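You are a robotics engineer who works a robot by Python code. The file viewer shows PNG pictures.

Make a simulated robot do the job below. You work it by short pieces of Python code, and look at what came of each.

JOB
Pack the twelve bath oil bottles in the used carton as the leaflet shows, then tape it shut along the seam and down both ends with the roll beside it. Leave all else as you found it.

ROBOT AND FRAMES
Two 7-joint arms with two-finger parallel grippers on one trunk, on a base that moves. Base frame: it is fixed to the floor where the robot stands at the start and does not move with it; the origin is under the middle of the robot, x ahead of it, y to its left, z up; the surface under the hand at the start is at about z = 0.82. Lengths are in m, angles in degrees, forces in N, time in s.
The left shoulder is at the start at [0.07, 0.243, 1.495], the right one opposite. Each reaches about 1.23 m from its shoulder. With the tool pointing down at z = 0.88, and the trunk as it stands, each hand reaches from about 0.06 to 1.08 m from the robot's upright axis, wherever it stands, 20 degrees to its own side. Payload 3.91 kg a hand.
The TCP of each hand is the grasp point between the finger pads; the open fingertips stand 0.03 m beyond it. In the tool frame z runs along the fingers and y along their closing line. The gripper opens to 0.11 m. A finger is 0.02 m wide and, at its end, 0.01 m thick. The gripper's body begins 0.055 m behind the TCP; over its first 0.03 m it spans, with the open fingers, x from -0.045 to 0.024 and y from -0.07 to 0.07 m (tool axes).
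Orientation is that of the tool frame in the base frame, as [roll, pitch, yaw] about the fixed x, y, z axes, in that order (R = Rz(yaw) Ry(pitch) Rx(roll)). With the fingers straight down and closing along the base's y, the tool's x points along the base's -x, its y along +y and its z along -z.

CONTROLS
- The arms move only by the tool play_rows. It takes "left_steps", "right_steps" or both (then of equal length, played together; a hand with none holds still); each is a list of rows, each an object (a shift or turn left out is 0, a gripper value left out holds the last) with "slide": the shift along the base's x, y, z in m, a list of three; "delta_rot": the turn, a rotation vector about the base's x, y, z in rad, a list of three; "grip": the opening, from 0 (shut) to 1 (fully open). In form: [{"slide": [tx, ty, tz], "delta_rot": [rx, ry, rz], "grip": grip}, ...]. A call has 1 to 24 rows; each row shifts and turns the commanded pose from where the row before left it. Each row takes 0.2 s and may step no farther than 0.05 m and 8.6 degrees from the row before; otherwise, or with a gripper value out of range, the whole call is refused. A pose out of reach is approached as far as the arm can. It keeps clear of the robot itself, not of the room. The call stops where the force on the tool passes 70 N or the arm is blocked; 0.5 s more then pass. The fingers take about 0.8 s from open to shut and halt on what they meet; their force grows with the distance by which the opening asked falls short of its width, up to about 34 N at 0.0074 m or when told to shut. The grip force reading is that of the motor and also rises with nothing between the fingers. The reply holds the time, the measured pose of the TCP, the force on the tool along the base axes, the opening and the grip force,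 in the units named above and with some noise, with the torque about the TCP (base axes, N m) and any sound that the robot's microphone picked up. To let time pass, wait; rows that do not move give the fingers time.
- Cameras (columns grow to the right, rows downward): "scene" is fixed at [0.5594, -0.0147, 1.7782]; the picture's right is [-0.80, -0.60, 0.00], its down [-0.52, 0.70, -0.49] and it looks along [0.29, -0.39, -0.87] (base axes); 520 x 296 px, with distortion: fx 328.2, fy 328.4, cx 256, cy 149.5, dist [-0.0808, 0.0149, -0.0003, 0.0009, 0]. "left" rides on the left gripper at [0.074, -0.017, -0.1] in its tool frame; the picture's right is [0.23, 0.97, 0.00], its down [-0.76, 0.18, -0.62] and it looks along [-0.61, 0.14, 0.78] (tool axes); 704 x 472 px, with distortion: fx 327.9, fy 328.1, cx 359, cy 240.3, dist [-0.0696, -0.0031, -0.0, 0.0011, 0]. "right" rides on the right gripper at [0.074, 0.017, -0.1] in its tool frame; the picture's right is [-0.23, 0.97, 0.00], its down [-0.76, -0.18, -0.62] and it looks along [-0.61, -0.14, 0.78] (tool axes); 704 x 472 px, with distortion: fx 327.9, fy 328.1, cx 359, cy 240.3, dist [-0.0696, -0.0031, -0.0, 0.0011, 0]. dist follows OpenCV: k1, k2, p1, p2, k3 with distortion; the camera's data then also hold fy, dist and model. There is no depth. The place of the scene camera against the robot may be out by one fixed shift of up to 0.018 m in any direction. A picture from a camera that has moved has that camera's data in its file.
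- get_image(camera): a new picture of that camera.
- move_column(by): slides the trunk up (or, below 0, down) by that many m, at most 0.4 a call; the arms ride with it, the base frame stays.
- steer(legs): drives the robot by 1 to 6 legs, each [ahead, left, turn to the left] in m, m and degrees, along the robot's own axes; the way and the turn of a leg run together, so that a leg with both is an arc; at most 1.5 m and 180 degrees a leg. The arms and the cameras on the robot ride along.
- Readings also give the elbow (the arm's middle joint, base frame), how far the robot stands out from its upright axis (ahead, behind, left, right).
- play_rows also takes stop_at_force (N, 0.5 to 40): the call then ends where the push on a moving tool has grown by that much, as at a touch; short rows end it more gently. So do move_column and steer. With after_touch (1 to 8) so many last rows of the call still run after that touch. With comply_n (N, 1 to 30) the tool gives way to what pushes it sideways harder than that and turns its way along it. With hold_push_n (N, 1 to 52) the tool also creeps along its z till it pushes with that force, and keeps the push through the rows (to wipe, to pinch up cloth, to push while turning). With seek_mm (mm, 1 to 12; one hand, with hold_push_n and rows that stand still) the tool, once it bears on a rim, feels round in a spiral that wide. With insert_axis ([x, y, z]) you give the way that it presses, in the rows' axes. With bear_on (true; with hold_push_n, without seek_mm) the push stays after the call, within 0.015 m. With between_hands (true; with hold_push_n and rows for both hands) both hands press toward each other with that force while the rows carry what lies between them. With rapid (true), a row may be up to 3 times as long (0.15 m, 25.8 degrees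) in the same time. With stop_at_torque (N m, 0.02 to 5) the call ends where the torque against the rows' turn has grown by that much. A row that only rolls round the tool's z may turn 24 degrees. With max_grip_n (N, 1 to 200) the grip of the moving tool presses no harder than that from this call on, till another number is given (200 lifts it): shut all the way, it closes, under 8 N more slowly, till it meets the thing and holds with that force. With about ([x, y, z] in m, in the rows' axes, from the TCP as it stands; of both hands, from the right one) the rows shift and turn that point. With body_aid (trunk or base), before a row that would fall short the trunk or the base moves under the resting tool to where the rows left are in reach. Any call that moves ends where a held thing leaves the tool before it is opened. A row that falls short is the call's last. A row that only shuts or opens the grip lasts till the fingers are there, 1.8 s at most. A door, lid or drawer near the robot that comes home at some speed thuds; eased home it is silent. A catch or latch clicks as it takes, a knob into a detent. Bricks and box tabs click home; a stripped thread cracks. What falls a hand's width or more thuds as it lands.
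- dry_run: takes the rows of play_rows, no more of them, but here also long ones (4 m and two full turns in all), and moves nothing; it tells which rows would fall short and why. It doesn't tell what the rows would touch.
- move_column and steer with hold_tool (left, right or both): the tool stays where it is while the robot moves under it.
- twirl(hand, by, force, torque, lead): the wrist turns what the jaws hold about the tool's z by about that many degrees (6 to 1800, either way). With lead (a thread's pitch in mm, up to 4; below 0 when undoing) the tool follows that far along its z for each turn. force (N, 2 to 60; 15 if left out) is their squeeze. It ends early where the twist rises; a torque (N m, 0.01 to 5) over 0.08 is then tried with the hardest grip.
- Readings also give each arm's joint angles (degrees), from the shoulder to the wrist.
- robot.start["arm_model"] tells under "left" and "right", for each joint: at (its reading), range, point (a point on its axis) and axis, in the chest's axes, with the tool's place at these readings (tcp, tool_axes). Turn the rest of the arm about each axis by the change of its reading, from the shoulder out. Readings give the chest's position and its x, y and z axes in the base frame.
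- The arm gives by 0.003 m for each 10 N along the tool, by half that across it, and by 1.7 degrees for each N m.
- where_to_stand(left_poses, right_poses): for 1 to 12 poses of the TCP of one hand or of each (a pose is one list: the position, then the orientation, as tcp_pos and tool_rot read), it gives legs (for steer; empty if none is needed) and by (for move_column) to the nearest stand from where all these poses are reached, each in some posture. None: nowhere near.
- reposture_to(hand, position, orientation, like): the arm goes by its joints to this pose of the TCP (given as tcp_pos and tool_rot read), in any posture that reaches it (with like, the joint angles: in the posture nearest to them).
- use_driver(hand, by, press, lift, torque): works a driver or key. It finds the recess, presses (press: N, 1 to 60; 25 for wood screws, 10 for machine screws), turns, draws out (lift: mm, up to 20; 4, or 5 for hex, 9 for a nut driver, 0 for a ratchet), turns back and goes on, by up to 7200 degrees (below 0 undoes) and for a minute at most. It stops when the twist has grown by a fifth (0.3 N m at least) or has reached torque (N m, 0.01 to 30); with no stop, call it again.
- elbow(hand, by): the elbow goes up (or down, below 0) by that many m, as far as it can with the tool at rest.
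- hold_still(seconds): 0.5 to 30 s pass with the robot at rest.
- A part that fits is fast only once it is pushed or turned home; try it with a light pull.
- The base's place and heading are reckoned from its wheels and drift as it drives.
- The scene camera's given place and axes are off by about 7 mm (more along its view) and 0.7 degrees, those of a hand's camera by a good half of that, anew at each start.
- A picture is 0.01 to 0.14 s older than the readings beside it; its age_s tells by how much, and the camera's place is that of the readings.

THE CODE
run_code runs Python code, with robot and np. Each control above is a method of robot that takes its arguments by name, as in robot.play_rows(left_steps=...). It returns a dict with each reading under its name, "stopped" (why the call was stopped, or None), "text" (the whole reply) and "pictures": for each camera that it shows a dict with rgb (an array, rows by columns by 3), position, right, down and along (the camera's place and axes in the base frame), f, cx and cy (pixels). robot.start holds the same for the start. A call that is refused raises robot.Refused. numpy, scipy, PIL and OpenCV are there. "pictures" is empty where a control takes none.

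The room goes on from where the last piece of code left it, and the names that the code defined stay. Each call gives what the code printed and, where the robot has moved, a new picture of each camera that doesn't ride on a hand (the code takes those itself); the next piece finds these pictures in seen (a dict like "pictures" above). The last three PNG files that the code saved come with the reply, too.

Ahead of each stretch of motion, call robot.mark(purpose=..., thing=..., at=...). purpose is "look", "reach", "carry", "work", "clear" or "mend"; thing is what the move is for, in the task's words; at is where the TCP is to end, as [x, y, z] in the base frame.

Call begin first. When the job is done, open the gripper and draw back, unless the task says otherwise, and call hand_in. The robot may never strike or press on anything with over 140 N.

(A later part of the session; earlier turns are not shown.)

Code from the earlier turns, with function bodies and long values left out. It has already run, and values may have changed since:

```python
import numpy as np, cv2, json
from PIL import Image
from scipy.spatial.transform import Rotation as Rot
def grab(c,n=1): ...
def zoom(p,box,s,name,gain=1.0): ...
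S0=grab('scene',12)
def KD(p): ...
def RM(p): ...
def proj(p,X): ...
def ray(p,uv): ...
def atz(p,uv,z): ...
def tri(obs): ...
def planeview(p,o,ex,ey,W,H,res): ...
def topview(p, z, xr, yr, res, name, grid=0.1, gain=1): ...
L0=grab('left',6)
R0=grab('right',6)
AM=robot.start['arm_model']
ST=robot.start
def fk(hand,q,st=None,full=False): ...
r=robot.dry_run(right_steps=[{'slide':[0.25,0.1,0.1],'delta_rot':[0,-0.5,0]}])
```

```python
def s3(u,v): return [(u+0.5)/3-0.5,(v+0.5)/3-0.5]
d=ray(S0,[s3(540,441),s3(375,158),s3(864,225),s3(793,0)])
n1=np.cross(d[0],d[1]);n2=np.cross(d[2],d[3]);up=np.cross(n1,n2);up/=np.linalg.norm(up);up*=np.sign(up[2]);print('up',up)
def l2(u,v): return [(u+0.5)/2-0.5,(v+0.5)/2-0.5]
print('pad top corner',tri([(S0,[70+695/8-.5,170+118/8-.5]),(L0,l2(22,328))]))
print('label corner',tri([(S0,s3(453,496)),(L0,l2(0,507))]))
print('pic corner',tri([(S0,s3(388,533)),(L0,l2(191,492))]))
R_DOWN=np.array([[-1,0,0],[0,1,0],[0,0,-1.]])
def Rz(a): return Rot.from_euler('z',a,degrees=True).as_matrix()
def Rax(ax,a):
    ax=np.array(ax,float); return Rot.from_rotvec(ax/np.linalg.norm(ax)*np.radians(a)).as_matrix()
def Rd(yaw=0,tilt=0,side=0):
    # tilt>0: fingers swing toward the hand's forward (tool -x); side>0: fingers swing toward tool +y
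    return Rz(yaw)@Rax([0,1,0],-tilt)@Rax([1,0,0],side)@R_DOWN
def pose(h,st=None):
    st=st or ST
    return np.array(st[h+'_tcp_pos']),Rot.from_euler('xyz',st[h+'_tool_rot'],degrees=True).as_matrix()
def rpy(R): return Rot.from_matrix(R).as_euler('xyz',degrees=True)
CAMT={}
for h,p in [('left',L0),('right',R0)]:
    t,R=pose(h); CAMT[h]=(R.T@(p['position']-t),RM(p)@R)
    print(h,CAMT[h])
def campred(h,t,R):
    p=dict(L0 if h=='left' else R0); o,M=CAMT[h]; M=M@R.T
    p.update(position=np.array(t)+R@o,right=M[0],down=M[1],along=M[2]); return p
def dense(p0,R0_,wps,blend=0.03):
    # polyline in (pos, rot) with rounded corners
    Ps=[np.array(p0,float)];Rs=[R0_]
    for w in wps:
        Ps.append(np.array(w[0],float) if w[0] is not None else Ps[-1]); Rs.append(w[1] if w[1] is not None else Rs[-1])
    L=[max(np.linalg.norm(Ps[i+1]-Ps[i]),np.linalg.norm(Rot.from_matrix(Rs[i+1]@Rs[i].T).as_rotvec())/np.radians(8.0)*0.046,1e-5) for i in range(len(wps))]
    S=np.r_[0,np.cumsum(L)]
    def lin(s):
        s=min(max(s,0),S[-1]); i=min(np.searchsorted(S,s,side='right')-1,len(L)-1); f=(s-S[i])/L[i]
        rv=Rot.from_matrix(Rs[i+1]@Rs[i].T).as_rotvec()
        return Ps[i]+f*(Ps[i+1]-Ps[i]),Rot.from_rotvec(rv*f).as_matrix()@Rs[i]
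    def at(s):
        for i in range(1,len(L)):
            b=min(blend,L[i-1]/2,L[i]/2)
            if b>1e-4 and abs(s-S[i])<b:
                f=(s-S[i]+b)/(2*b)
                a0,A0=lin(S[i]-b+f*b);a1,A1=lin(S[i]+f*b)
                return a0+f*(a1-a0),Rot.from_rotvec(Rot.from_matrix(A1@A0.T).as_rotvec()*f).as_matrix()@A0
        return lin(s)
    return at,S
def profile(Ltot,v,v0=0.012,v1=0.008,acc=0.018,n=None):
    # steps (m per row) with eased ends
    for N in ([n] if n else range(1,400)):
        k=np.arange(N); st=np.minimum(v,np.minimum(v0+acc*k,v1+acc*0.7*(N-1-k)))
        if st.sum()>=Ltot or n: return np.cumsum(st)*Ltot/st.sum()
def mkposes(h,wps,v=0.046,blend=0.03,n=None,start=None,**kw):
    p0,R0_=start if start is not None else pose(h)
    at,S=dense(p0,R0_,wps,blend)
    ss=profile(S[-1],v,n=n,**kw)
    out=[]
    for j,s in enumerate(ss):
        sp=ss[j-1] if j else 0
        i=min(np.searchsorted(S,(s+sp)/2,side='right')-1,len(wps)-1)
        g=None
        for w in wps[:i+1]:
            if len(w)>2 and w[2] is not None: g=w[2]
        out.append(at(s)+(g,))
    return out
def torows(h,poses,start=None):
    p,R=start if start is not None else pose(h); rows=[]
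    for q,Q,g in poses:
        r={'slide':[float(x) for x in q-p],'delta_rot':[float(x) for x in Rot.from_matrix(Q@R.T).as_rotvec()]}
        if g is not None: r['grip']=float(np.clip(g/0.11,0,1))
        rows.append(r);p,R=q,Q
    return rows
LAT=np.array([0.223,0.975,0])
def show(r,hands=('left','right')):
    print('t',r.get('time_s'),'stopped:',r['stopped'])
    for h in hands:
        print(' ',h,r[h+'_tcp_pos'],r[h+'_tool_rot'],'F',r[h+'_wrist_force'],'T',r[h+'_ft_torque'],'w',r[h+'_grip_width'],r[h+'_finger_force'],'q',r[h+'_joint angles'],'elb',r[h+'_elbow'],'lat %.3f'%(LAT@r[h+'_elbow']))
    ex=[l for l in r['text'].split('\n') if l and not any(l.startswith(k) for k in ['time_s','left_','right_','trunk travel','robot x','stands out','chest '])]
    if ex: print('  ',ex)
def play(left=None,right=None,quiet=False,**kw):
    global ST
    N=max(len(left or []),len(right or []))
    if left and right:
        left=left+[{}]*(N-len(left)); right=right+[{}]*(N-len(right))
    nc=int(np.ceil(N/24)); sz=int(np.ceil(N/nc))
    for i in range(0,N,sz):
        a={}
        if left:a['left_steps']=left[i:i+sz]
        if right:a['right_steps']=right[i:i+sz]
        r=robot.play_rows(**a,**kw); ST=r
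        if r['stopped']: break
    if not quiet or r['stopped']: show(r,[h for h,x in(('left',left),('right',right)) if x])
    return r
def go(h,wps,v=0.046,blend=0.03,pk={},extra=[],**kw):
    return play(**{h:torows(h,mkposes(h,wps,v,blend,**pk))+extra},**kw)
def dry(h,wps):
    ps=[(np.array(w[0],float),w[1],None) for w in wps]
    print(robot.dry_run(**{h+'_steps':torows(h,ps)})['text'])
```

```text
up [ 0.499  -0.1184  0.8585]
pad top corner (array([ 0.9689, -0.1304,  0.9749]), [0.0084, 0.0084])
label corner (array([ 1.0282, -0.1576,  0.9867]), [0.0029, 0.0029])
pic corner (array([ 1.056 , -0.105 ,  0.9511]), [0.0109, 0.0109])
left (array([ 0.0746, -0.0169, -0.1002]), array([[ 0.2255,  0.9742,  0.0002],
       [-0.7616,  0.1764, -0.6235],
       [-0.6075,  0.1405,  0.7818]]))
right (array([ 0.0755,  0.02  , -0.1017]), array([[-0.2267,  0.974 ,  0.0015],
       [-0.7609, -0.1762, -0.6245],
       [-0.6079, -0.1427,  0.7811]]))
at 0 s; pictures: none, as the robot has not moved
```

```python
FW=np.array([0.975,-0.223,0])
nl=np.cross(LAT,up);nl/=np.linalg.norm(nl)
def onplane(p,uv,o,n):
    d=ray(p,uv); t=((np.array(o)-p['position'])@n)/(d@n); return p['position']+d*t[:,None]
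LC=onplane(S0,[s3(540,441),s3(864,225),s3(375,158),s3(793,0)],[1.0455,-0.2742,0.9],nl);print(LC)
PC=onplane(S0,[s3(415,65),s3(540,0),s3(390,0)],LC[2],FW);print(PC)
for t,tl in [([0.84,-0.45,1.27],57),([0.86,-0.46,1.22],50),([0.93,-0.48,1.15],39)]:
    R=Rax(LAT,-tl)@R_DOWN
    c=campred('right',t,R);print(t,tl,c['position'],proj(c,np.r_[LC,PC]).round().tolist())
    dry('right',[(t,R)])
```

```text
[[ 1.0476 -0.273   0.9031]
 [ 0.9457 -0.7156  0.9018]
 [ 1.206  -0.3106  1.1755]
 [ 1.0778 -0.7469  1.1292]]
[[ 1.1922 -0.3708  1.2399]
 [ 1.1646 -0.4916  1.2414]
 [ 1.1925 -0.3699  1.3026]]
[0.84, -0.45, 1.27] 57 [ 0.716  -0.4189  1.26  ] [[574.0, -139.0], [131.0, -130.0], [516.0, 147.0], [177.0, 109.0], [471.0, 193.0], [381.0, 194.0], [470.0, 239.0]]
every row is in reach
[0.86, -0.46, 1.22] 50 [ 0.7357 -0.4289  1.2256] [[584.0, -81.0], [127.0, -77.0], [524.0, 210.0], [177.0, 173.0], [480.0, 259.0], [386.0, 260.0], [481.0, 306.0]]
every row is in reach
[0.93, -0.48, 1.15] 39 [ 0.8091 -0.4496  1.18  ] [[622.0, -26.0], [97.0, -24.0], [565.0, 306.0], [142.0, 260.0], [515.0, 369.0], [398.0, 372.0], [520.0, 431.0]]
every row is in reach
at 0 s; pictures: scene
```

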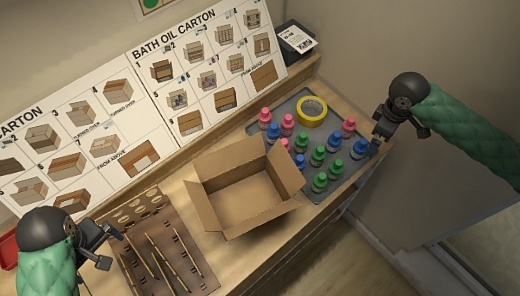

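```python
A=[0.90,-0.40,1.30]
robot.mark(purpose='look',thing='leaflet',at=A)
r=go('right',[([0.60,-0.56,1.07],Rax(LAT,-8)@R_DOWN),(A,Rax(LAT,-62)@R_DOWN)],blend=0.06)
RA=grab('right',6)
im=Image.fromarray(np.clip(RA['avg']*1.3,0,255).astype(np.uint8)).crop((0,0,704,400)).rotate(180).resize((1408,800),Image.LANCZOS);im.save('a.png')
```

```text
t 1.0 stopped: stopped in row 3 (right hand): the arm was blocked; the commanded pose is now the measured one
  right [0.5652, -0.5964, 1.0074] [-179.9, 1.0, 179.9] F [0.1, 0.0, -0.3] T [0.01, 0.01, 0.0] w 0.1101 0.1 q [-6.9, 45.4, 9.1, 109.4, 46.8, -101.6, 7.7] elb [0.0626, -0.6313, 1.1188] lat -0.602
   ["right joints allow a turn about the tool's z of: [180.0, -190.0]", 'the right forearm leant on something, up to 22 N', 'stops so far: 1', 'stopped in row 3 (right hand): the arm was blocked; the commanded pose is now the measured one']
at 1 s; pictures: scene, a.png
```

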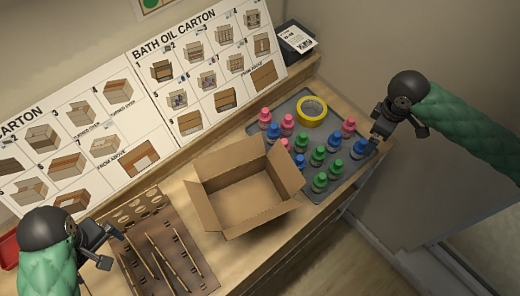

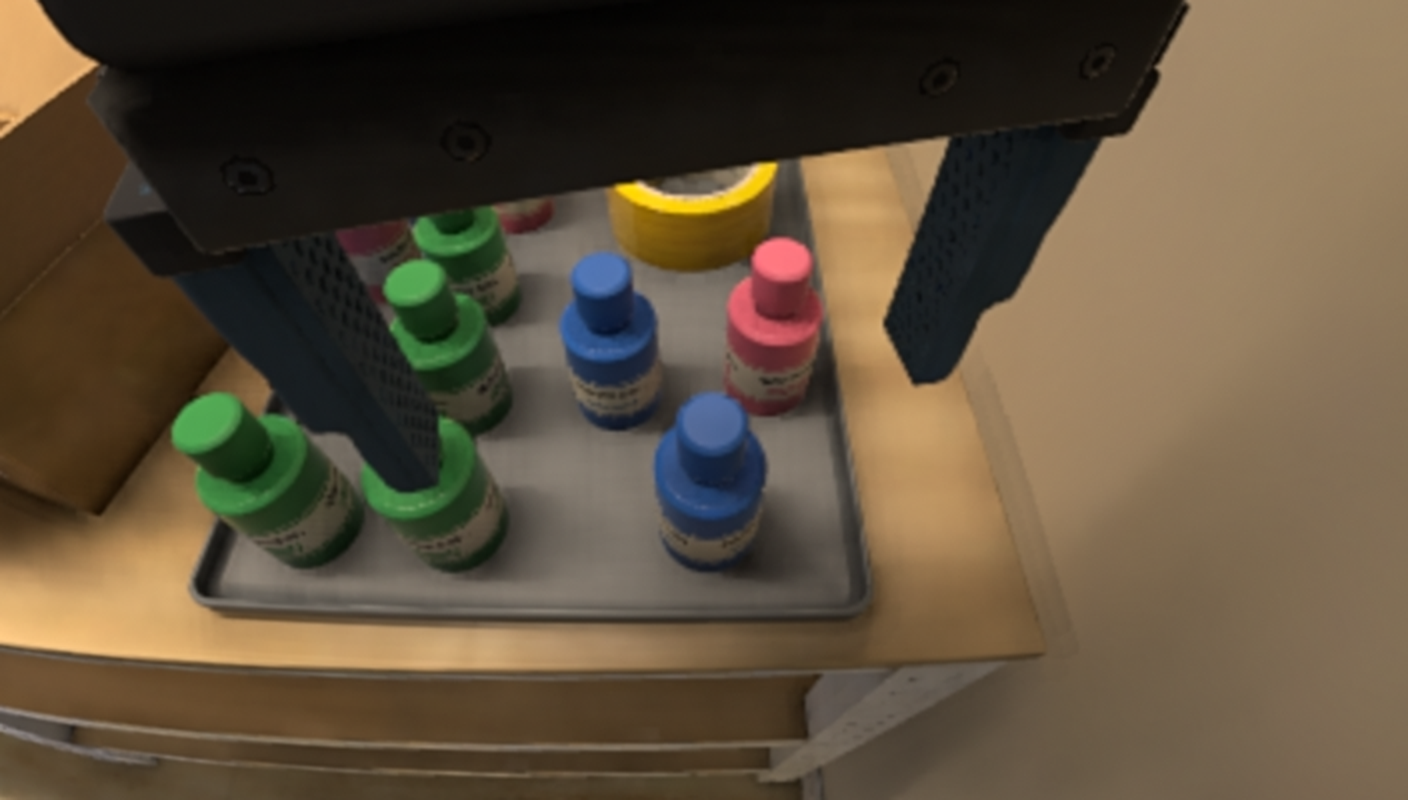

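```python
R1=RA
robot.mark(purpose='mend',thing='right elbow away from the wall',at=ST['right_tcp_pos'])
r=robot.elbow(hand='right',by=-0.07);ST=r;show(r)
```

```text
t 2.0 stopped: None
  left [0.9091, 0.0861, 1.0478] [179.9, -0.1, -180.0] F [0.0, -0.3, -0.6] T [0.0, -0.01, -0.02] w 0.1102 0.1 q [51.8, 17.8, -50.9, 73.4, 47.4, -99.3, 39.0] elb [0.4956, 0.3816, 1.1873] lat 0.483
  right [0.5648, -0.5954, 1.0088] [179.9, 0.9, 179.9] F [-0.8, -0.2, -1.2] T [-0.02, 0.0, 0.0] w 0.1101 0.1 q [-3.9, 34.6, 15.9, 109.4, 37.1, -109.4, -1.5] elb [0.0763, -0.5573, 1.0535] lat -0.526
   ['stops so far: 1']
at 2 s; pictures: scene
```

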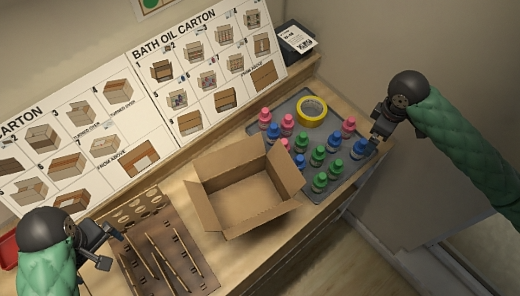

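```python
R2=grab('right',4)
robot.mark(purpose='reach',thing='stand at the carton, clear of the wall',at=[0.527,-0.632,1.009])
r=robot.steer(legs=[[0.177,0.154,-20]],hold_tool='left');ST=r;show(r);print(r['text'])
R3=grab('right',4);L1=grab('left',4)
Image.fromarray(np.vstack([R2['rgb'],R3['rgb']])).save('a.png')
Image.fromarray(np.vstack([L0['rgb'],L1['rgb']])).save('b.png')
```

```text
t 7.2 stopped: None
  left [0.9085, 0.0823, 1.048] [179.9, 0.1, 179.5] F [0.4, 0.0, 0.7] T [0.0, 0.02, 0.02] w 0.1102 0.0 q [30.4, 37.1, -41.0, 111.1, 48.8, -106.4, 67.1] elb [0.6893, 0.5226, 1.1272] lat 0.663
  right [0.5245, -0.6362, 1.008] [-179.9, 1.0, 159.8] F [0.0, -0.6, -0.5] T [0.01, 0.02, 0.01] w 0.1101 0.0 q [-3.8, 34.8, 15.7, 108.9, 37.0, -109.2, -1.6] elb [0.0778, -0.4327, 1.0537] lat -0.405
   ['stops so far: 1']
time_s: 7.2
left_tcp_pos: [0.9085, 0.0823, 1.048]
left_tool_rot: [179.9, 0.1, 179.5]
left_wrist_force: [0.4, 0.0, 0.7]
left_ft_torque: [0.0, 0.02, 0.02]
left_grip_width: 0.1102
left_finger_force: 0.0
left_joint angles: [30.4, 37.1, -41.0, 111.1, 48.8, -106.4, 67.1]
left_elbow: [0.6893, 0.5226, 1.1272]
right_tcp_pos: [0.5245, -0.6362, 1.008]
right_tool_rot: [-179.9, 1.0, 159.8]
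right_wrist_force: [0.0, -0.6, -0.5]
right_ft_torque: [0.01, 0.02, 0.01]
right_grip_width: 0.1101
right_finger_force: 0.0
right_joint angles: [-3.8, 34.8, 15.7, 108.9, 37.0, -109.2, -1.6]
right_elbow: [0.0778, -0.4327, 1.0537]
trunk travel left (down, up): [-0.94, 0.0]
robot x, y, heading: [0.1964, 0.1193, -20.1]
stands out: [0.741, 0.27, 0.646, 0.666]
chest position: [0.2086, 0.1142, 1.4946]
chest axes: [[0.9383, -0.3458, -0.0067], [0.3458, 0.9383, 0.0011], [0.0059, -0.0034, 1.0]]
stops so far: 1
at 7 s; pictures: scene, a.png, b.png
```

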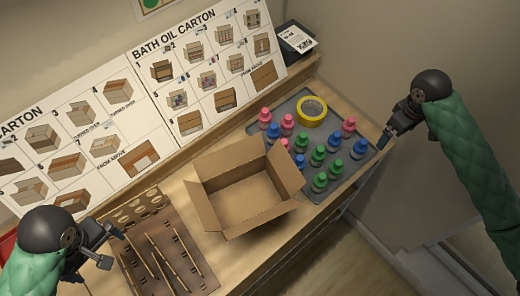

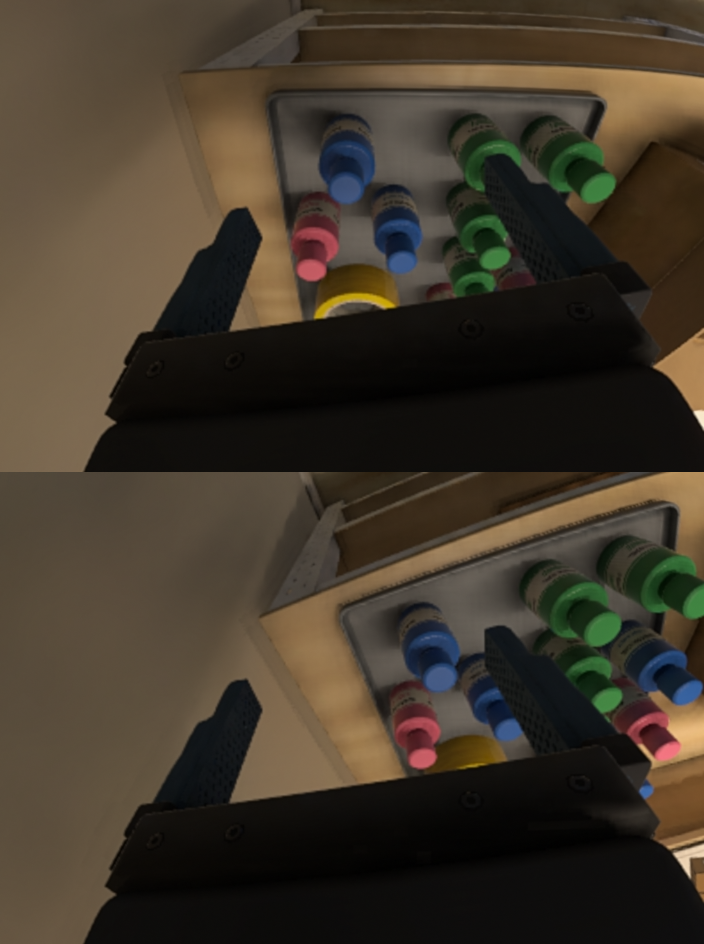

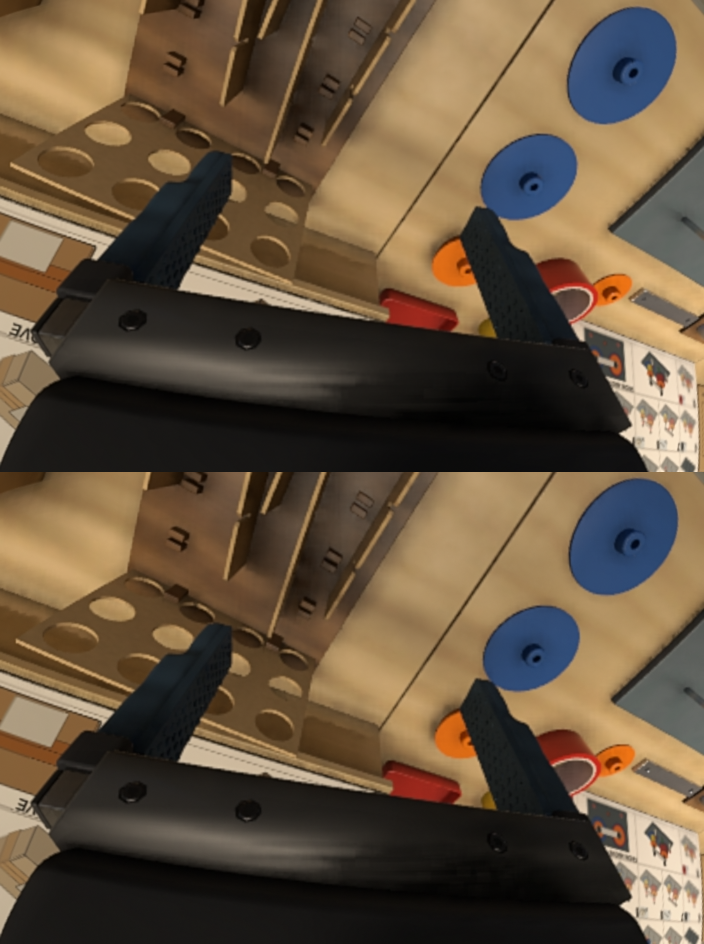

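```python
A=[0.90,-0.42,1.30]
robot.mark(purpose='look',thing='leaflet',at=A)
r=go('right',[([0.62,-0.56,1.08],Rax(LAT,-14)@Rz(-12)@R_DOWN),(A,Rax(LAT,-62)@R_DOWN)],blend=0.06)
RA=grab('right',6)
def up(p,name,gain=1.0,box=(0,0,704,360),s=2):
    im=Image.fromarray(np.clip(p['avg']*gain,0,255).astype(np.uint8)).crop(box).rotate(180)
    im.resize((int(im.width*s),int(im.height*s)),Image.LANCZOS).save(name)
up(RA,'a.png',1.1)
```

```text
t 11.4 stopped: None
  right [0.8972, -0.4167, 1.3013] [-157.7, 59.2, -167.4] F [-0.1, 0.2, -0.9] T [0.04, 0.02, -0.02] w 0.1101 0.0 q [27.3, 25.8, -14.0, 117.8, 18.5, -74.6, 6.3] elb [0.3444, -0.436, 1.0798] lat -0.348
   ["right joints allow a turn about the tool's z of: [100.0, -270.0]", 'stops so far: 1']
at 11 s; pictures: scene, a.png
```

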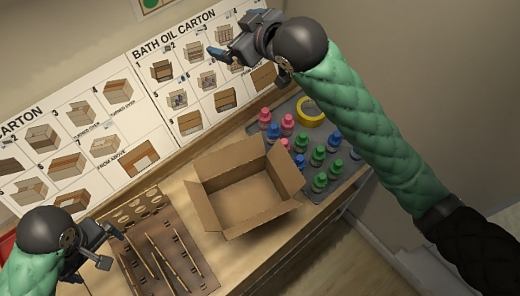

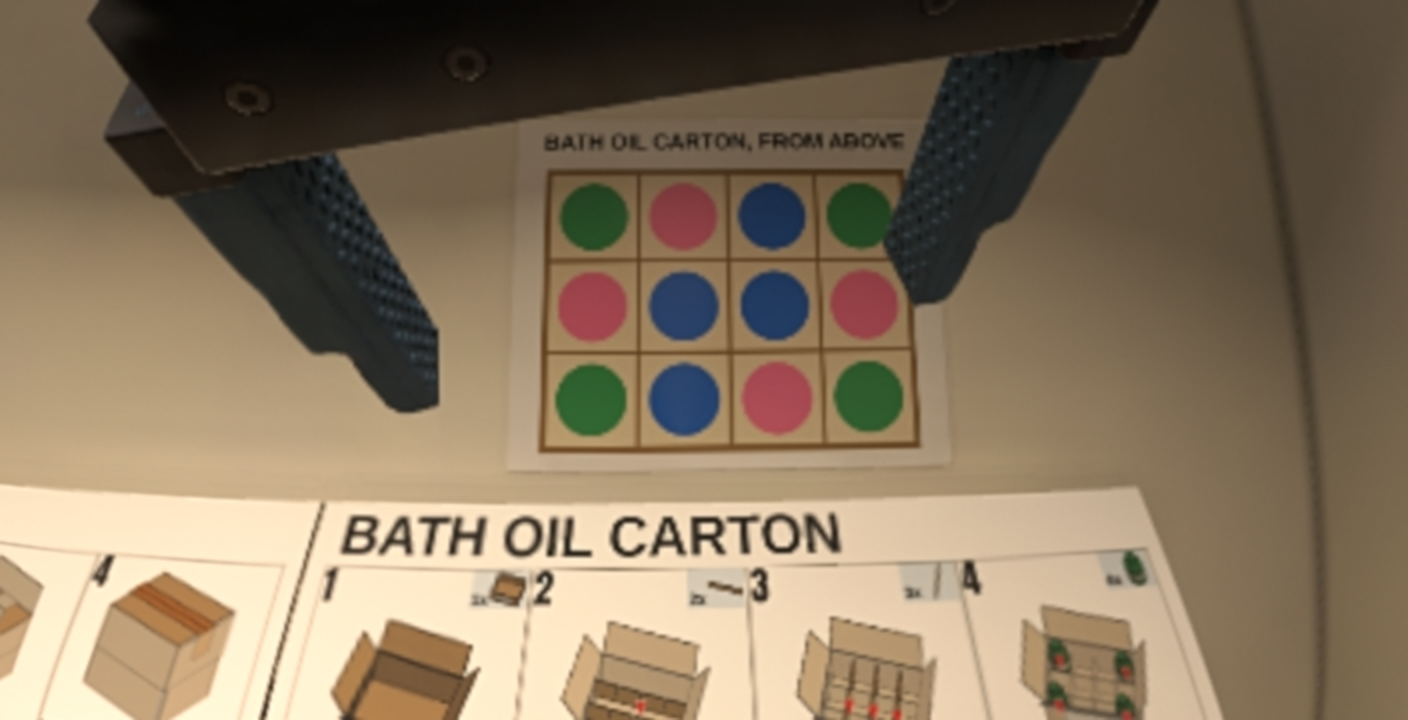

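```python
B=[0.92,-0.475,1.13]
robot.mark(purpose='look',thing='leaflet',at=B)
r=go('right',[(B,Rax(LAT,-38)@R_DOWN)])
RB=grab('right',10)
up(RB,'a.png',1.0)
LC2=LC+np.array([-0.008,0.016,0])
ex=-LAT; ey=-(LC[2]-LC[0])/np.linalg.norm(LC[2]-LC[0])
im=planeview(RB,LC2[2]-0.02*ex-0.0*ey,ex,ey,1500,1000,0.00034)
Image.fromarray(im).save('b.png')
```

```text
t 13.7 stopped: None
  right [0.9208, -0.4767, 1.1313] [-169.9, 37.2, -176.5] F [0.0, -0.8, 0.3] T [0.01, 0.04, 0.03] w 0.1101 0.1 q [27.6, 27.5, -17.3, 100.8, 26.6, -79.8, 1.1] elb [0.3379, -0.4463, 1.0836] lat -0.360
   ["right joints allow a turn about the tool's z of: [140.0, -210.0]", 'stops so far: 1']
at 14 s; pictures: scene, a.png, b.png
```

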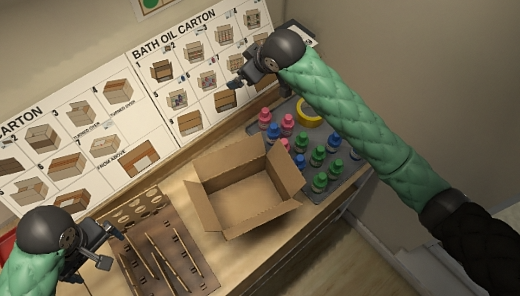

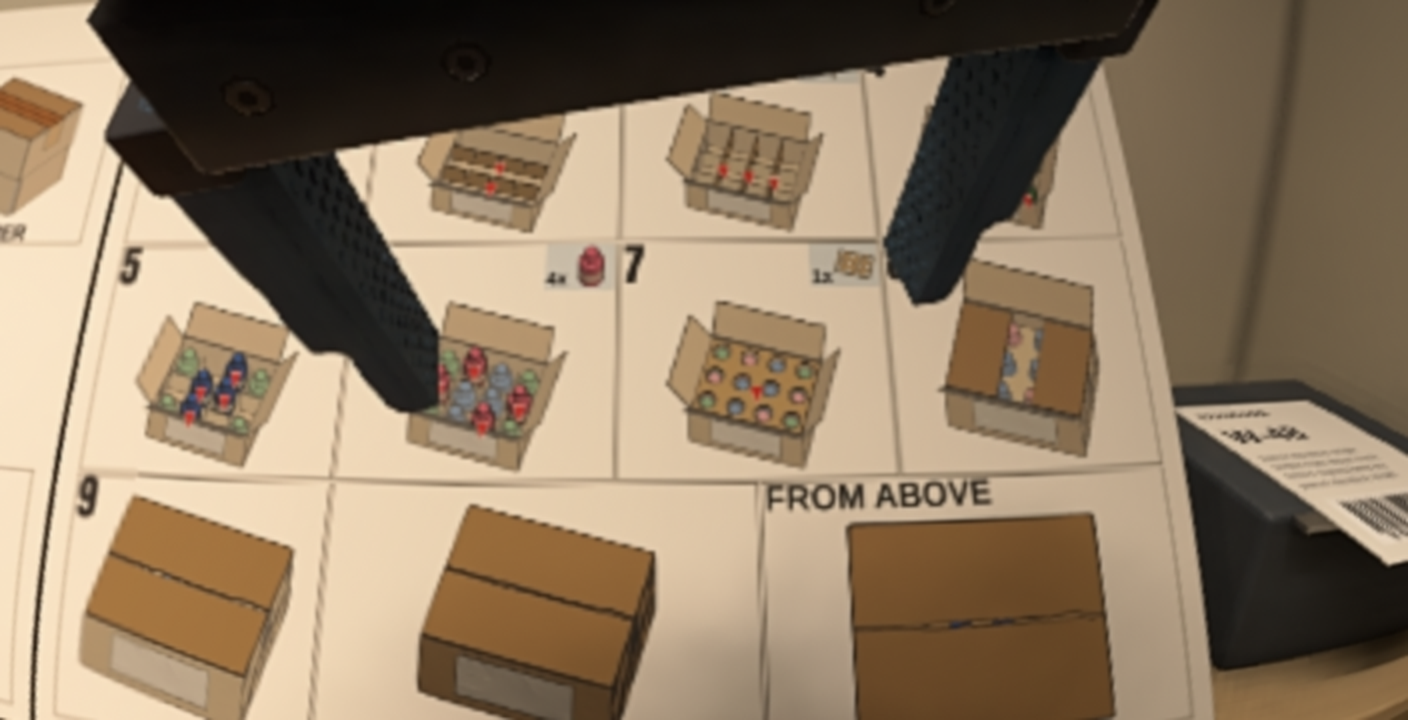

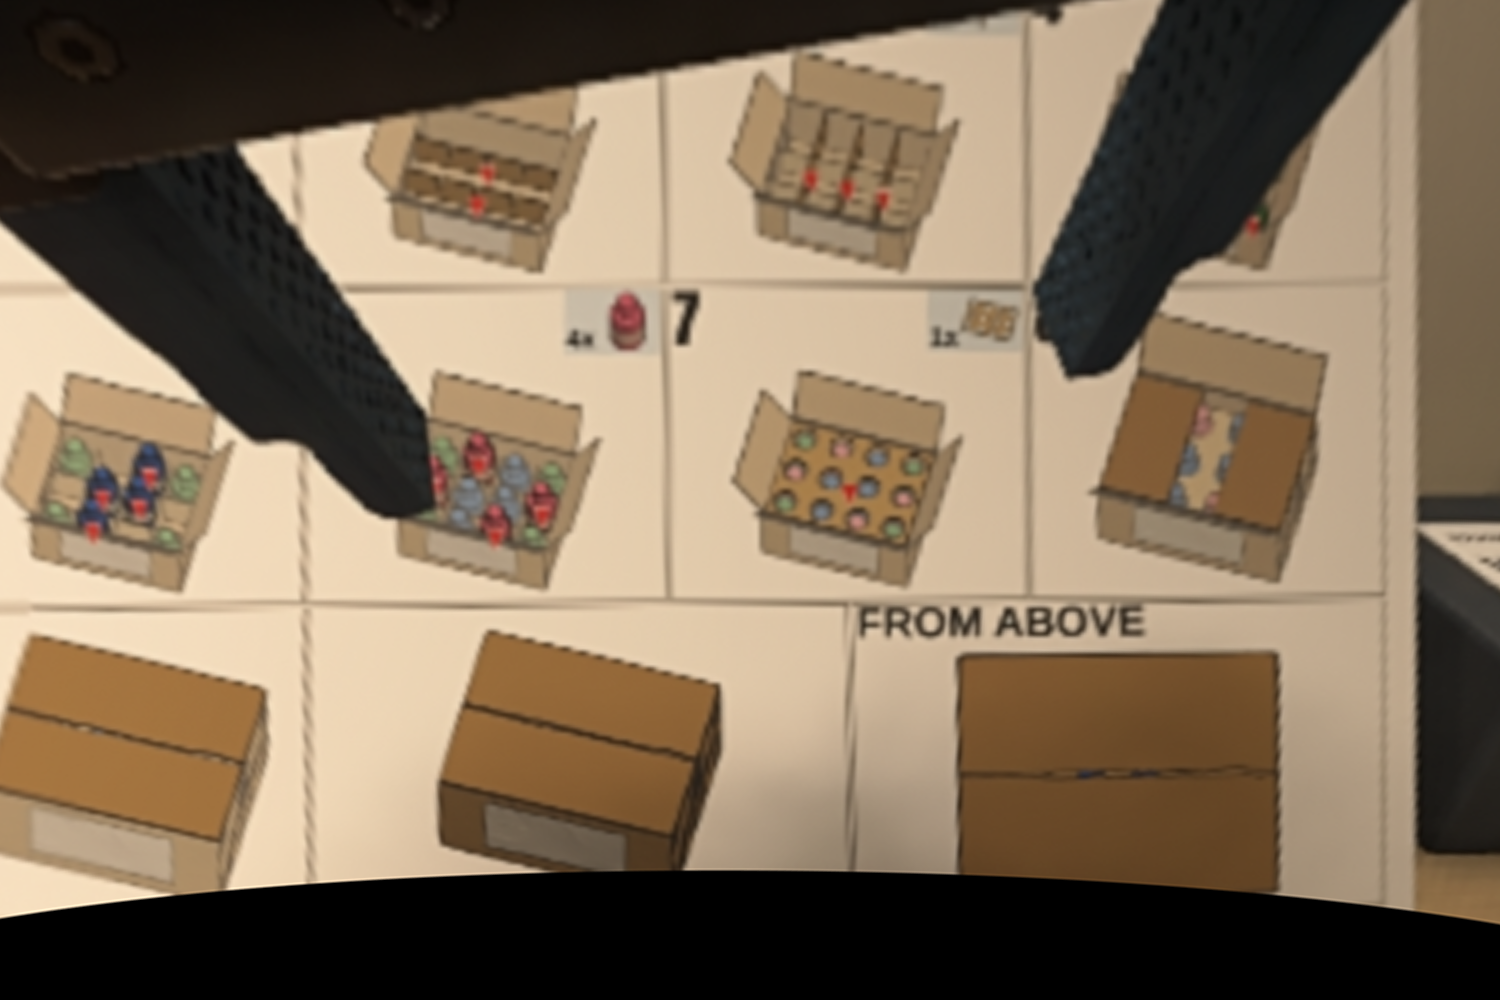

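```python
C1=[0.76,-0.56,1.06]
robot.mark(purpose='look',thing='tape roll and bottles',at=C1)
r=go('right',[(C1,Rax(LAT,-2)@R_DOWN)])
RC=grab('right',10)
up(RC,'a.png',1.2)
```

```text
t 16.3 stopped: None
  right [0.7596, -0.5591, 1.0584] [-179.8, 1.8, -179.9] F [0.5, -0.4, -0.4] T [-0.03, -0.01, -0.01] w 0.1101 0.0 q [24.9, 39.5, -17.8, 97.2, 45.2, -106.0, -1.1] elb [0.2629, -0.5187, 1.1253] lat -0.447
   ["right joints allow a turn about the tool's z of: [180.0, -180.0]", 'stops so far: 1']
at 16 s; pictures: scene, a.png
```

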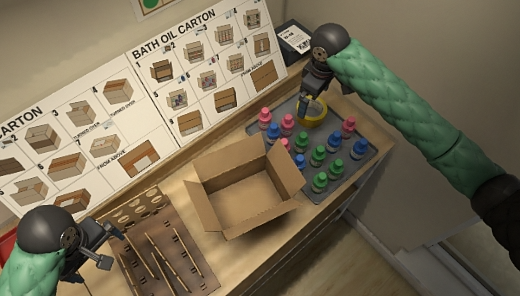

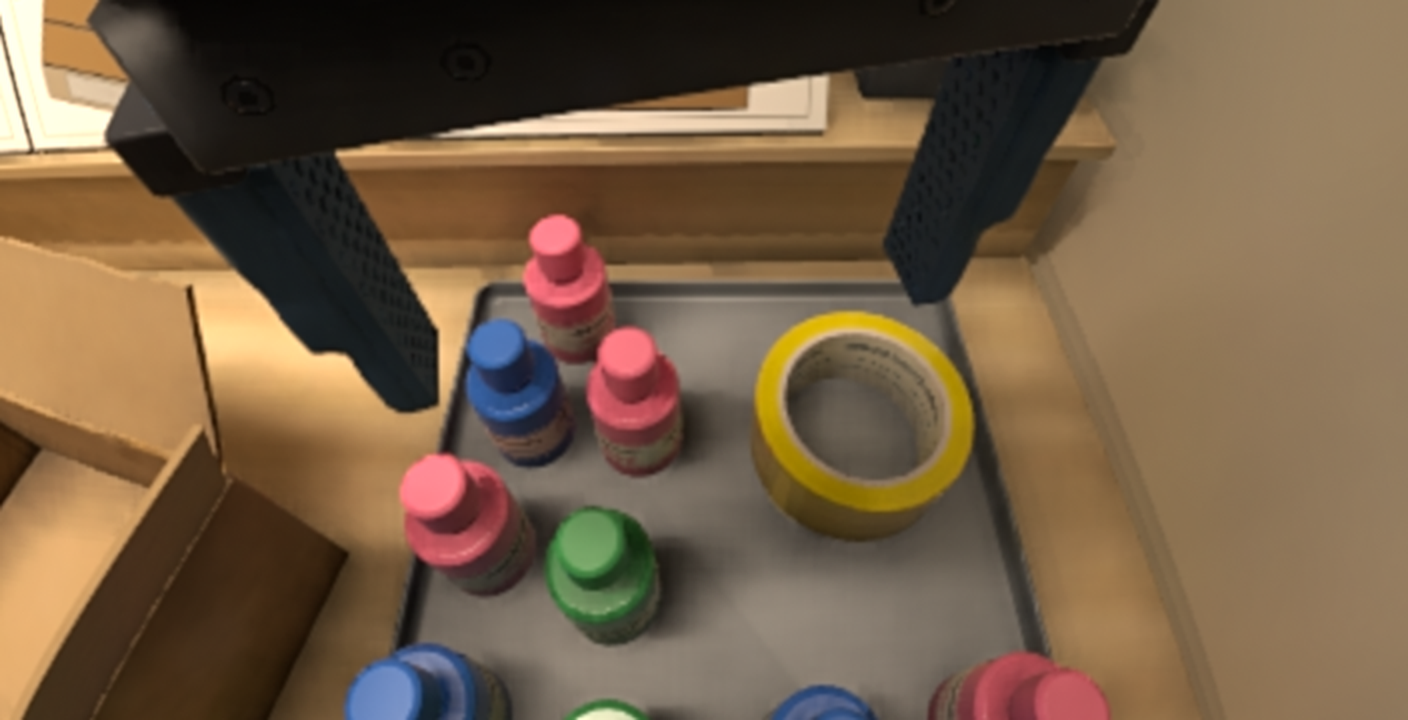

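```python
up(RC,'a.png',1.5,box=(200,80,345,215),s=8)
up(R1,'b.png',1.5,box=(290,240,430,340),s=8)
zoom(S0,(285,85,340,135),20,'c.png',1.2)
```

```text
at 16 s; pictures: a.png, b.png, c.png
```

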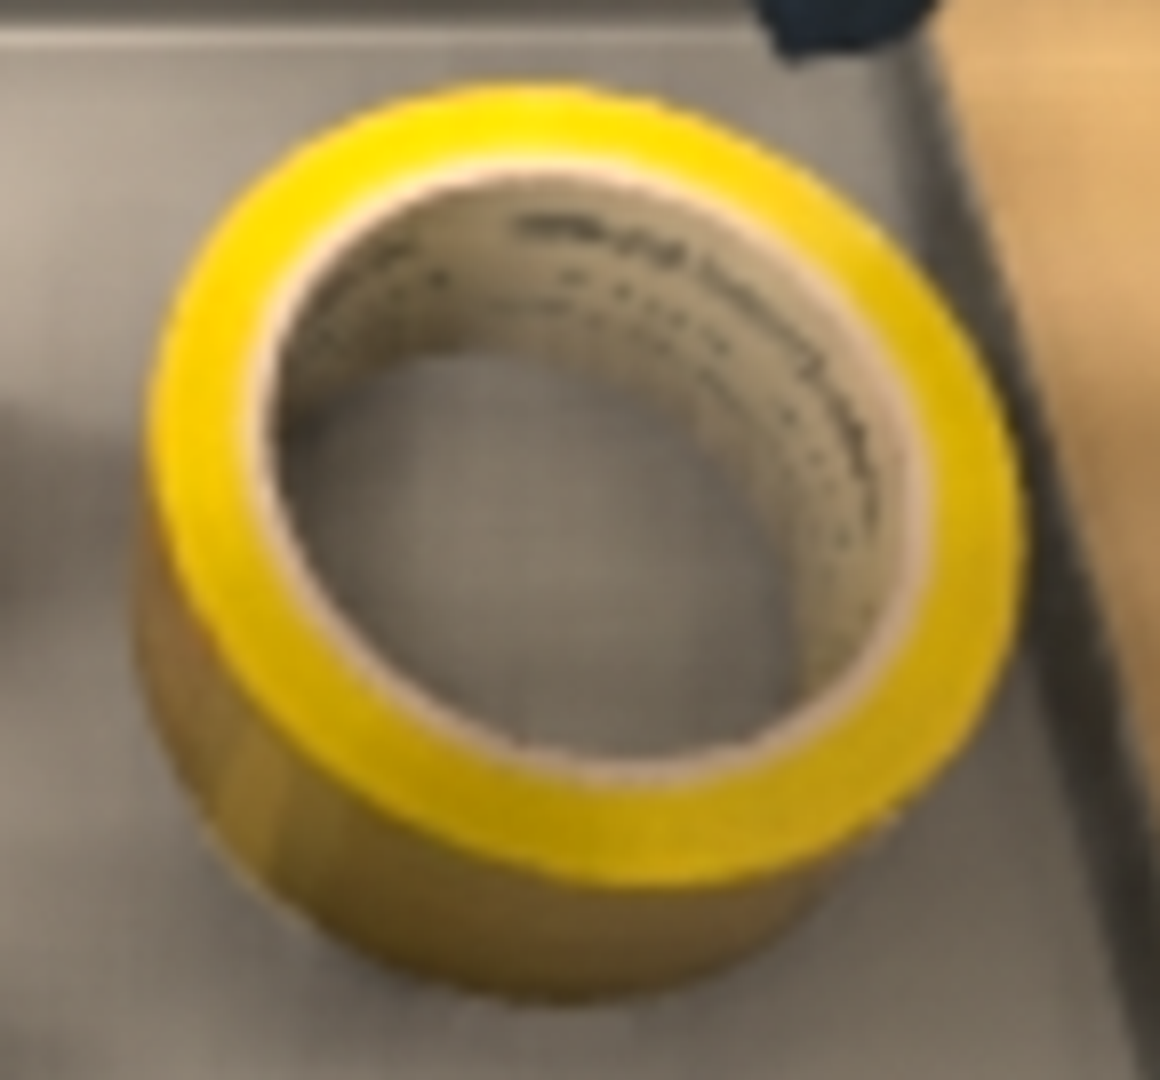

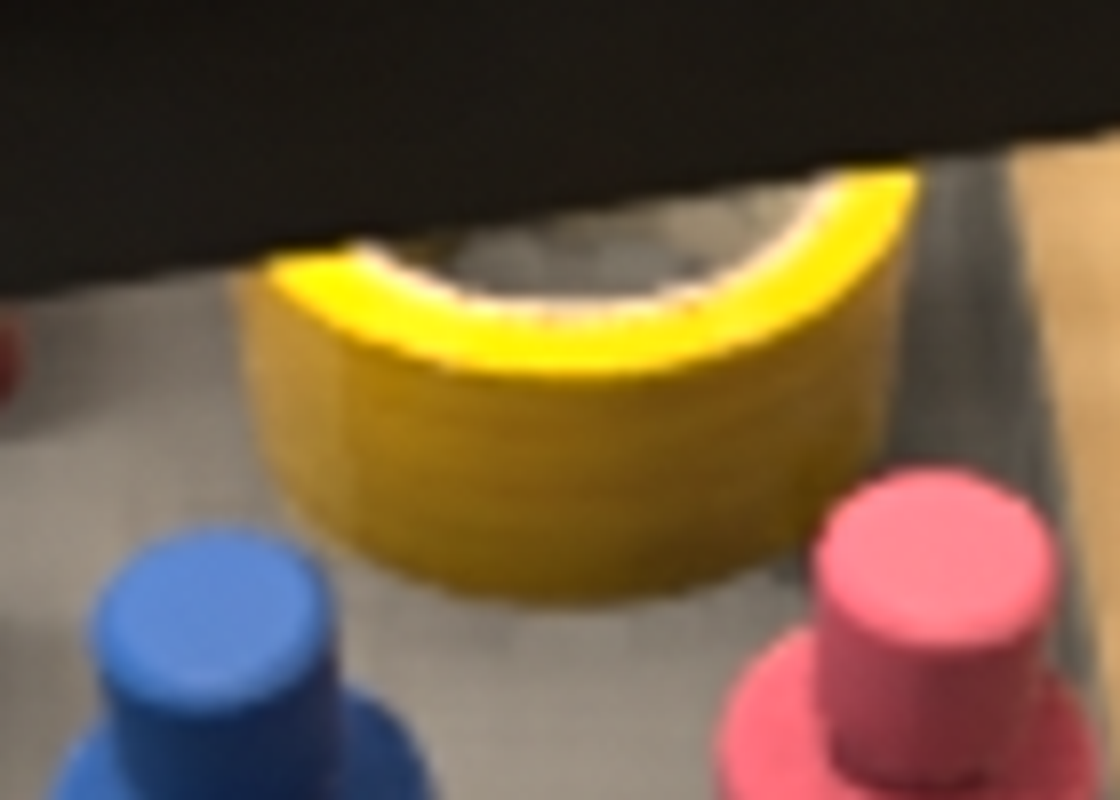

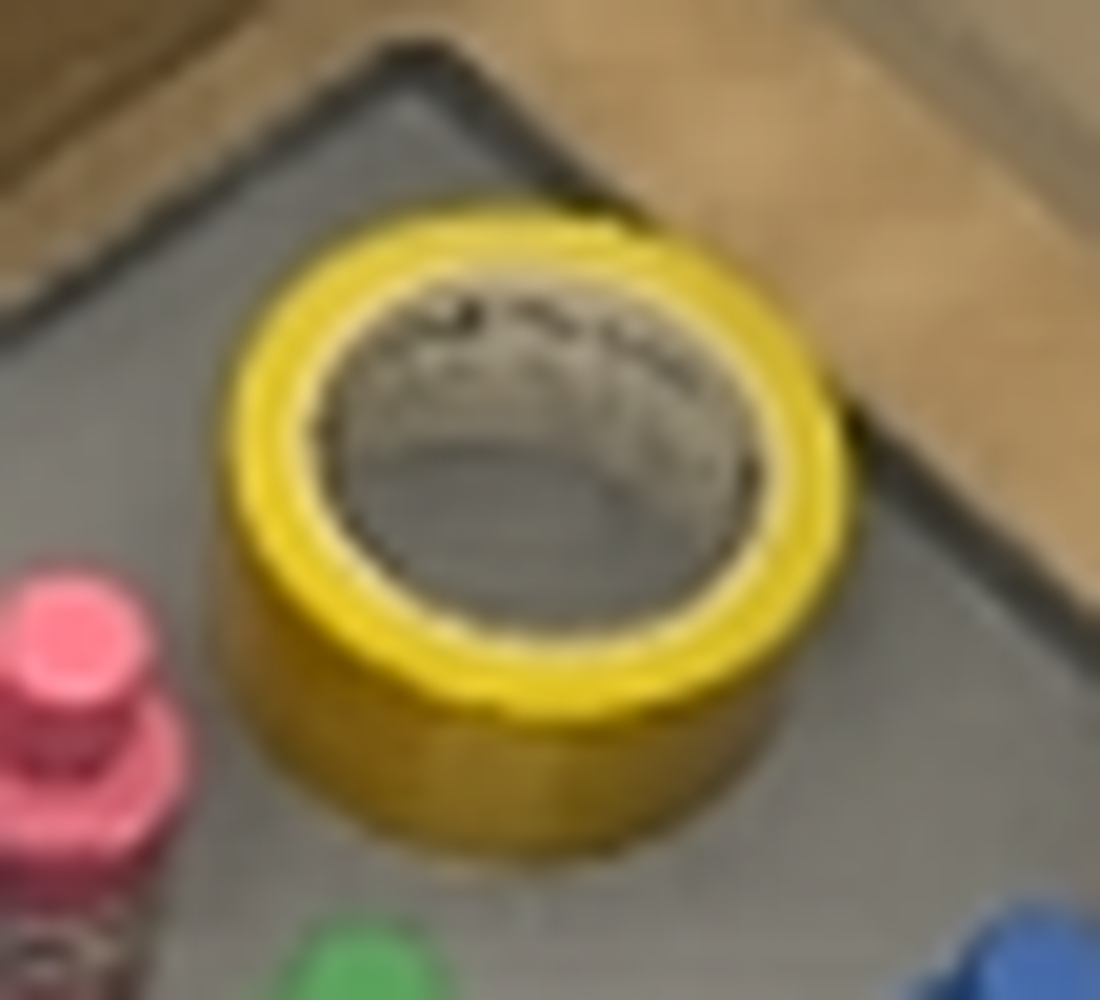

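```python
def go2(lw,rw,v=0.046,blend=0.03,**kw):
    a=mkposes('left',lw,v,blend);b=mkposes('right',rw,v,blend);n=max(len(a),len(b))
    a=mkposes('left',lw,v,blend,n=n);b=mkposes('right',rw,v,blend,n=n)
    return play(left=torows('left',a),right=torows('right',b),**kw)
C2=[0.655,-0.44,1.07];Lp=[0.80,0.03,1.03]
c=campred('right',C2,Rd(50,0));print(c['position'],proj(c,[[0.79,-0.16,0.915],[0.69,-0.35,0.915],[0.83,-0.41,0.915],[0.92,-0.22,0.915],[0.64,-0.43,0.91]]).round())
dry('right',[(C2,Rd(50,0))]);dry('left',[(Lp,Rd(-15))])
robot.mark(purpose='reach',thing='first long divider strip',at=Lp)
r=go2([(Lp,Rd(-15))],[(C2,Rd(50,0))])
RD=grab('right',8);LA=grab('left',8);S1=grab('scene',8)
up(RD,'a.png',1.2);up(LA,'b.png',1.2)
```

```text
[ 0.5912 -0.485   1.1717] [[467. 330.]
 [412. 202.]
 [281. 263.]
 [369. 359.]
 [379. 101.]]
every row is in reach
every row is in reach
t 19.2 stopped: None
  left [0.7981, 0.0328, 1.0324] [179.7, -0.2, 165.2] F [-0.1, -0.2, -0.2] T [0.02, 0.0, 0.05] w 0.1102 0.1 q [33.3, 37.7, -54.8, 119.2, 49.6, -103.6, 67.9] elb [0.7024, 0.5223, 1.1356] lat 0.666
  right [0.6564, -0.4396, 1.0712] [-179.5, 0.1, -130.3] F [0.5, 0.3, 0.1] T [-0.02, 0.0, -0.01] w 0.1101 0.1 q [19.1, 51.9, -28.1, 118.1, 55.6, -102.0, -30.1] elb [0.1729, -0.5731, 1.1808] lat -0.520
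   ["left joints allow a turn about the tool's z of: [260.0, -110.0]", "right joints allow a turn about the tool's z of: [210.0, -150.0]", 'stops so far: 1']
at 19 s; pictures: scene, a.png, b.png
```

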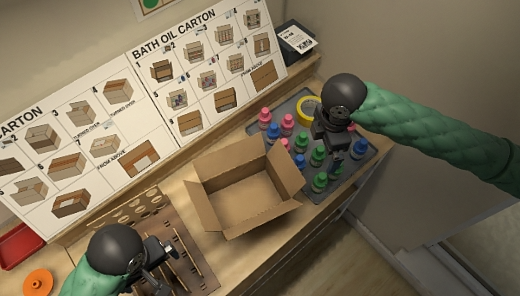

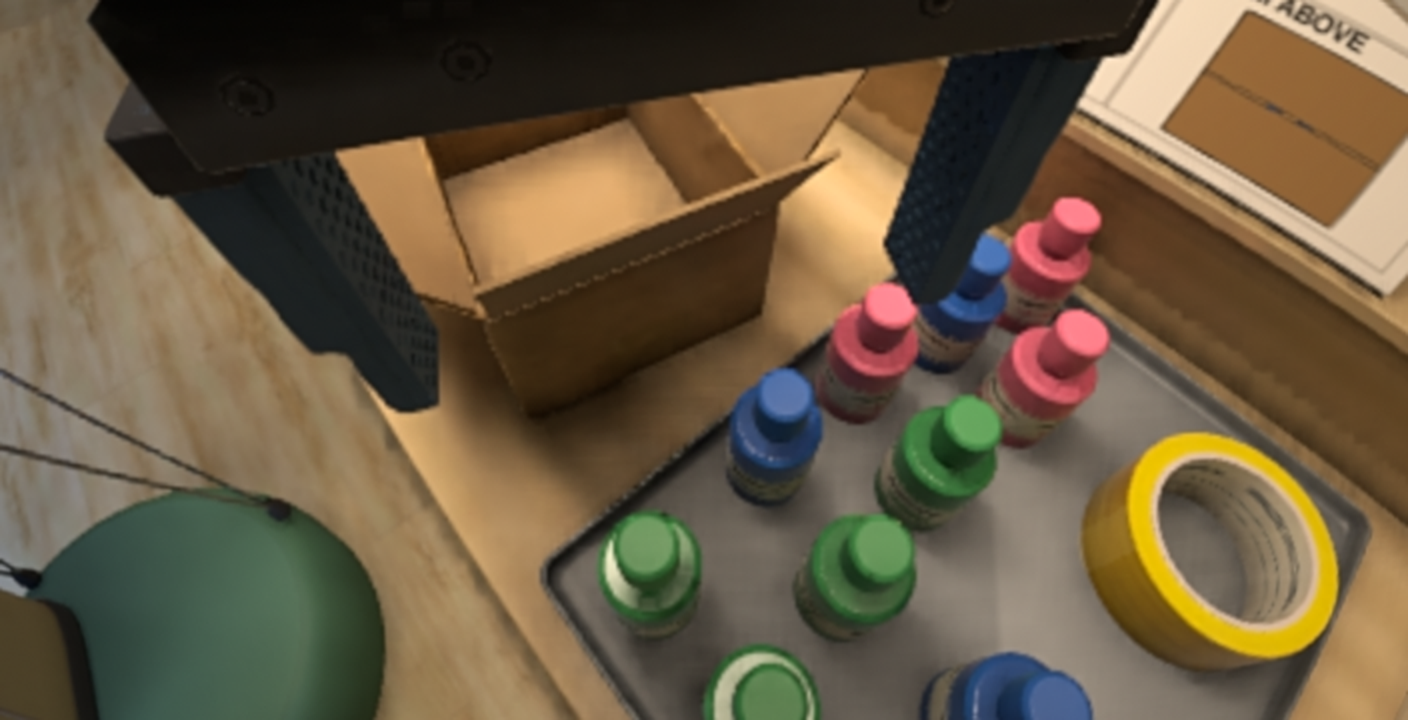

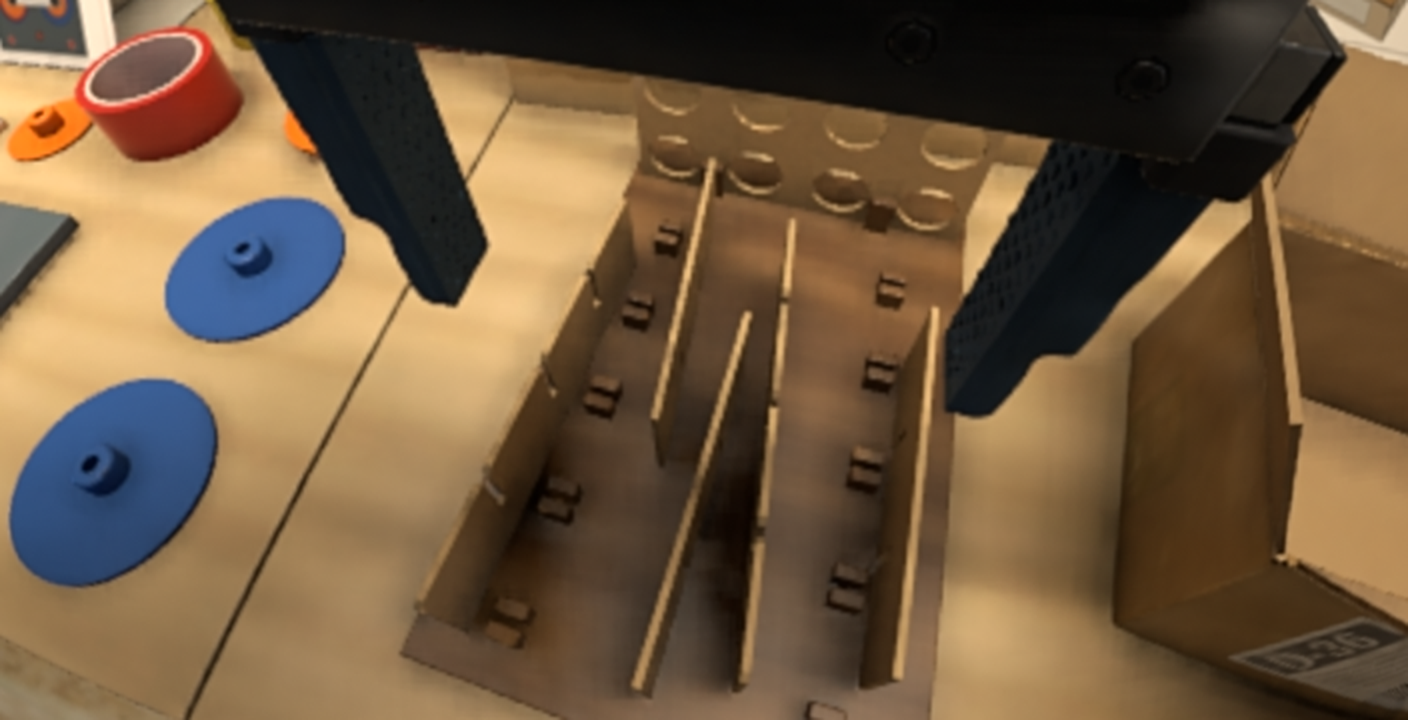

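```python
def crop(p,box,s,gain=1.0,step=10,pts=None,lines=None,gamma=1.0):
    x0,y0,x1,y1=[int(v) for v in box]
    a=np.clip(255*(np.clip(p['avg']*gain,0,None)/255)**gamma,0,255).astype(np.uint8)
    M=np.array([[s,0,-x0*s],[0,s,-y0*s]],float)   # out px (X,Y) -> raw (x0+X/s, y0+Y/s)
    im=cv2.warpAffine(a,M,(int((x1-x0)*s),int((y1-y0)*s)),flags=cv2.INTER_CUBIC)
    if step:
        for x in range(int(np.ceil(x0/step))*step,x1,step):
            X=int((x-x0)*s);cv2.line(im,(X,0),(X,6),(0,255,255),1)
            if x%(2*step)==0: cv2.putText(im,str(x),(X-12,18),0,0.4,(0,255,255),1)
        for y in range(int(np.ceil(y0/step))*step,y1,step):
            Y=int((y-y0)*s);cv2.line(im,(0,Y),(6,Y),(0,255,255),1)
            if y%(2*step)==0: cv2.putText(im,str(y),(8,Y+4),0,0.4,(0,255,255),1)
    if lines is not None:
        for ln in lines:
            col=(255,0,0)
            if isinstance(ln,tuple): ln,col=ln
            ln=np.array(ln,float); X=np.vstack([np.linspace(ln[i],ln[i+1],12) for i in range(len(ln)-1)])
            uv=proj(p,X); ok=uv[:,0]>-9000; uv=((uv[ok]-[x0,y0])*s*16).astype(np.int32)
            if len(uv)>1: cv2.polylines(im,[uv],False,col,1,cv2.LINE_AA,4)
    if pts is not None:
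        for i,q in enumerate(proj(p,pts)):
            if q[0]>-9000:
                X,Y=((q-[x0,y0])*s).round().astype(int); cv2.drawMarker(im,(int(X),int(Y)),(255,0,255),cv2.MARKER_CROSS,9,1); cv2.putText(im,str(i),(int(X)+5,int(Y)-5),0,0.4,(255,255,255),1)
    return im
def sv(im,name): Image.fromarray(im).save(name)
sv(crop(LA,(200,0,520,300),4,1.3),'a.png')
sv(crop(L1,(0,0,400,300),3.5,1.3),'b.png')
sv(crop(LA,(0,0,200,300),4,1.3),'c.png')
```

```text
at 19 s; pictures: a.png, b.png, c.png
```

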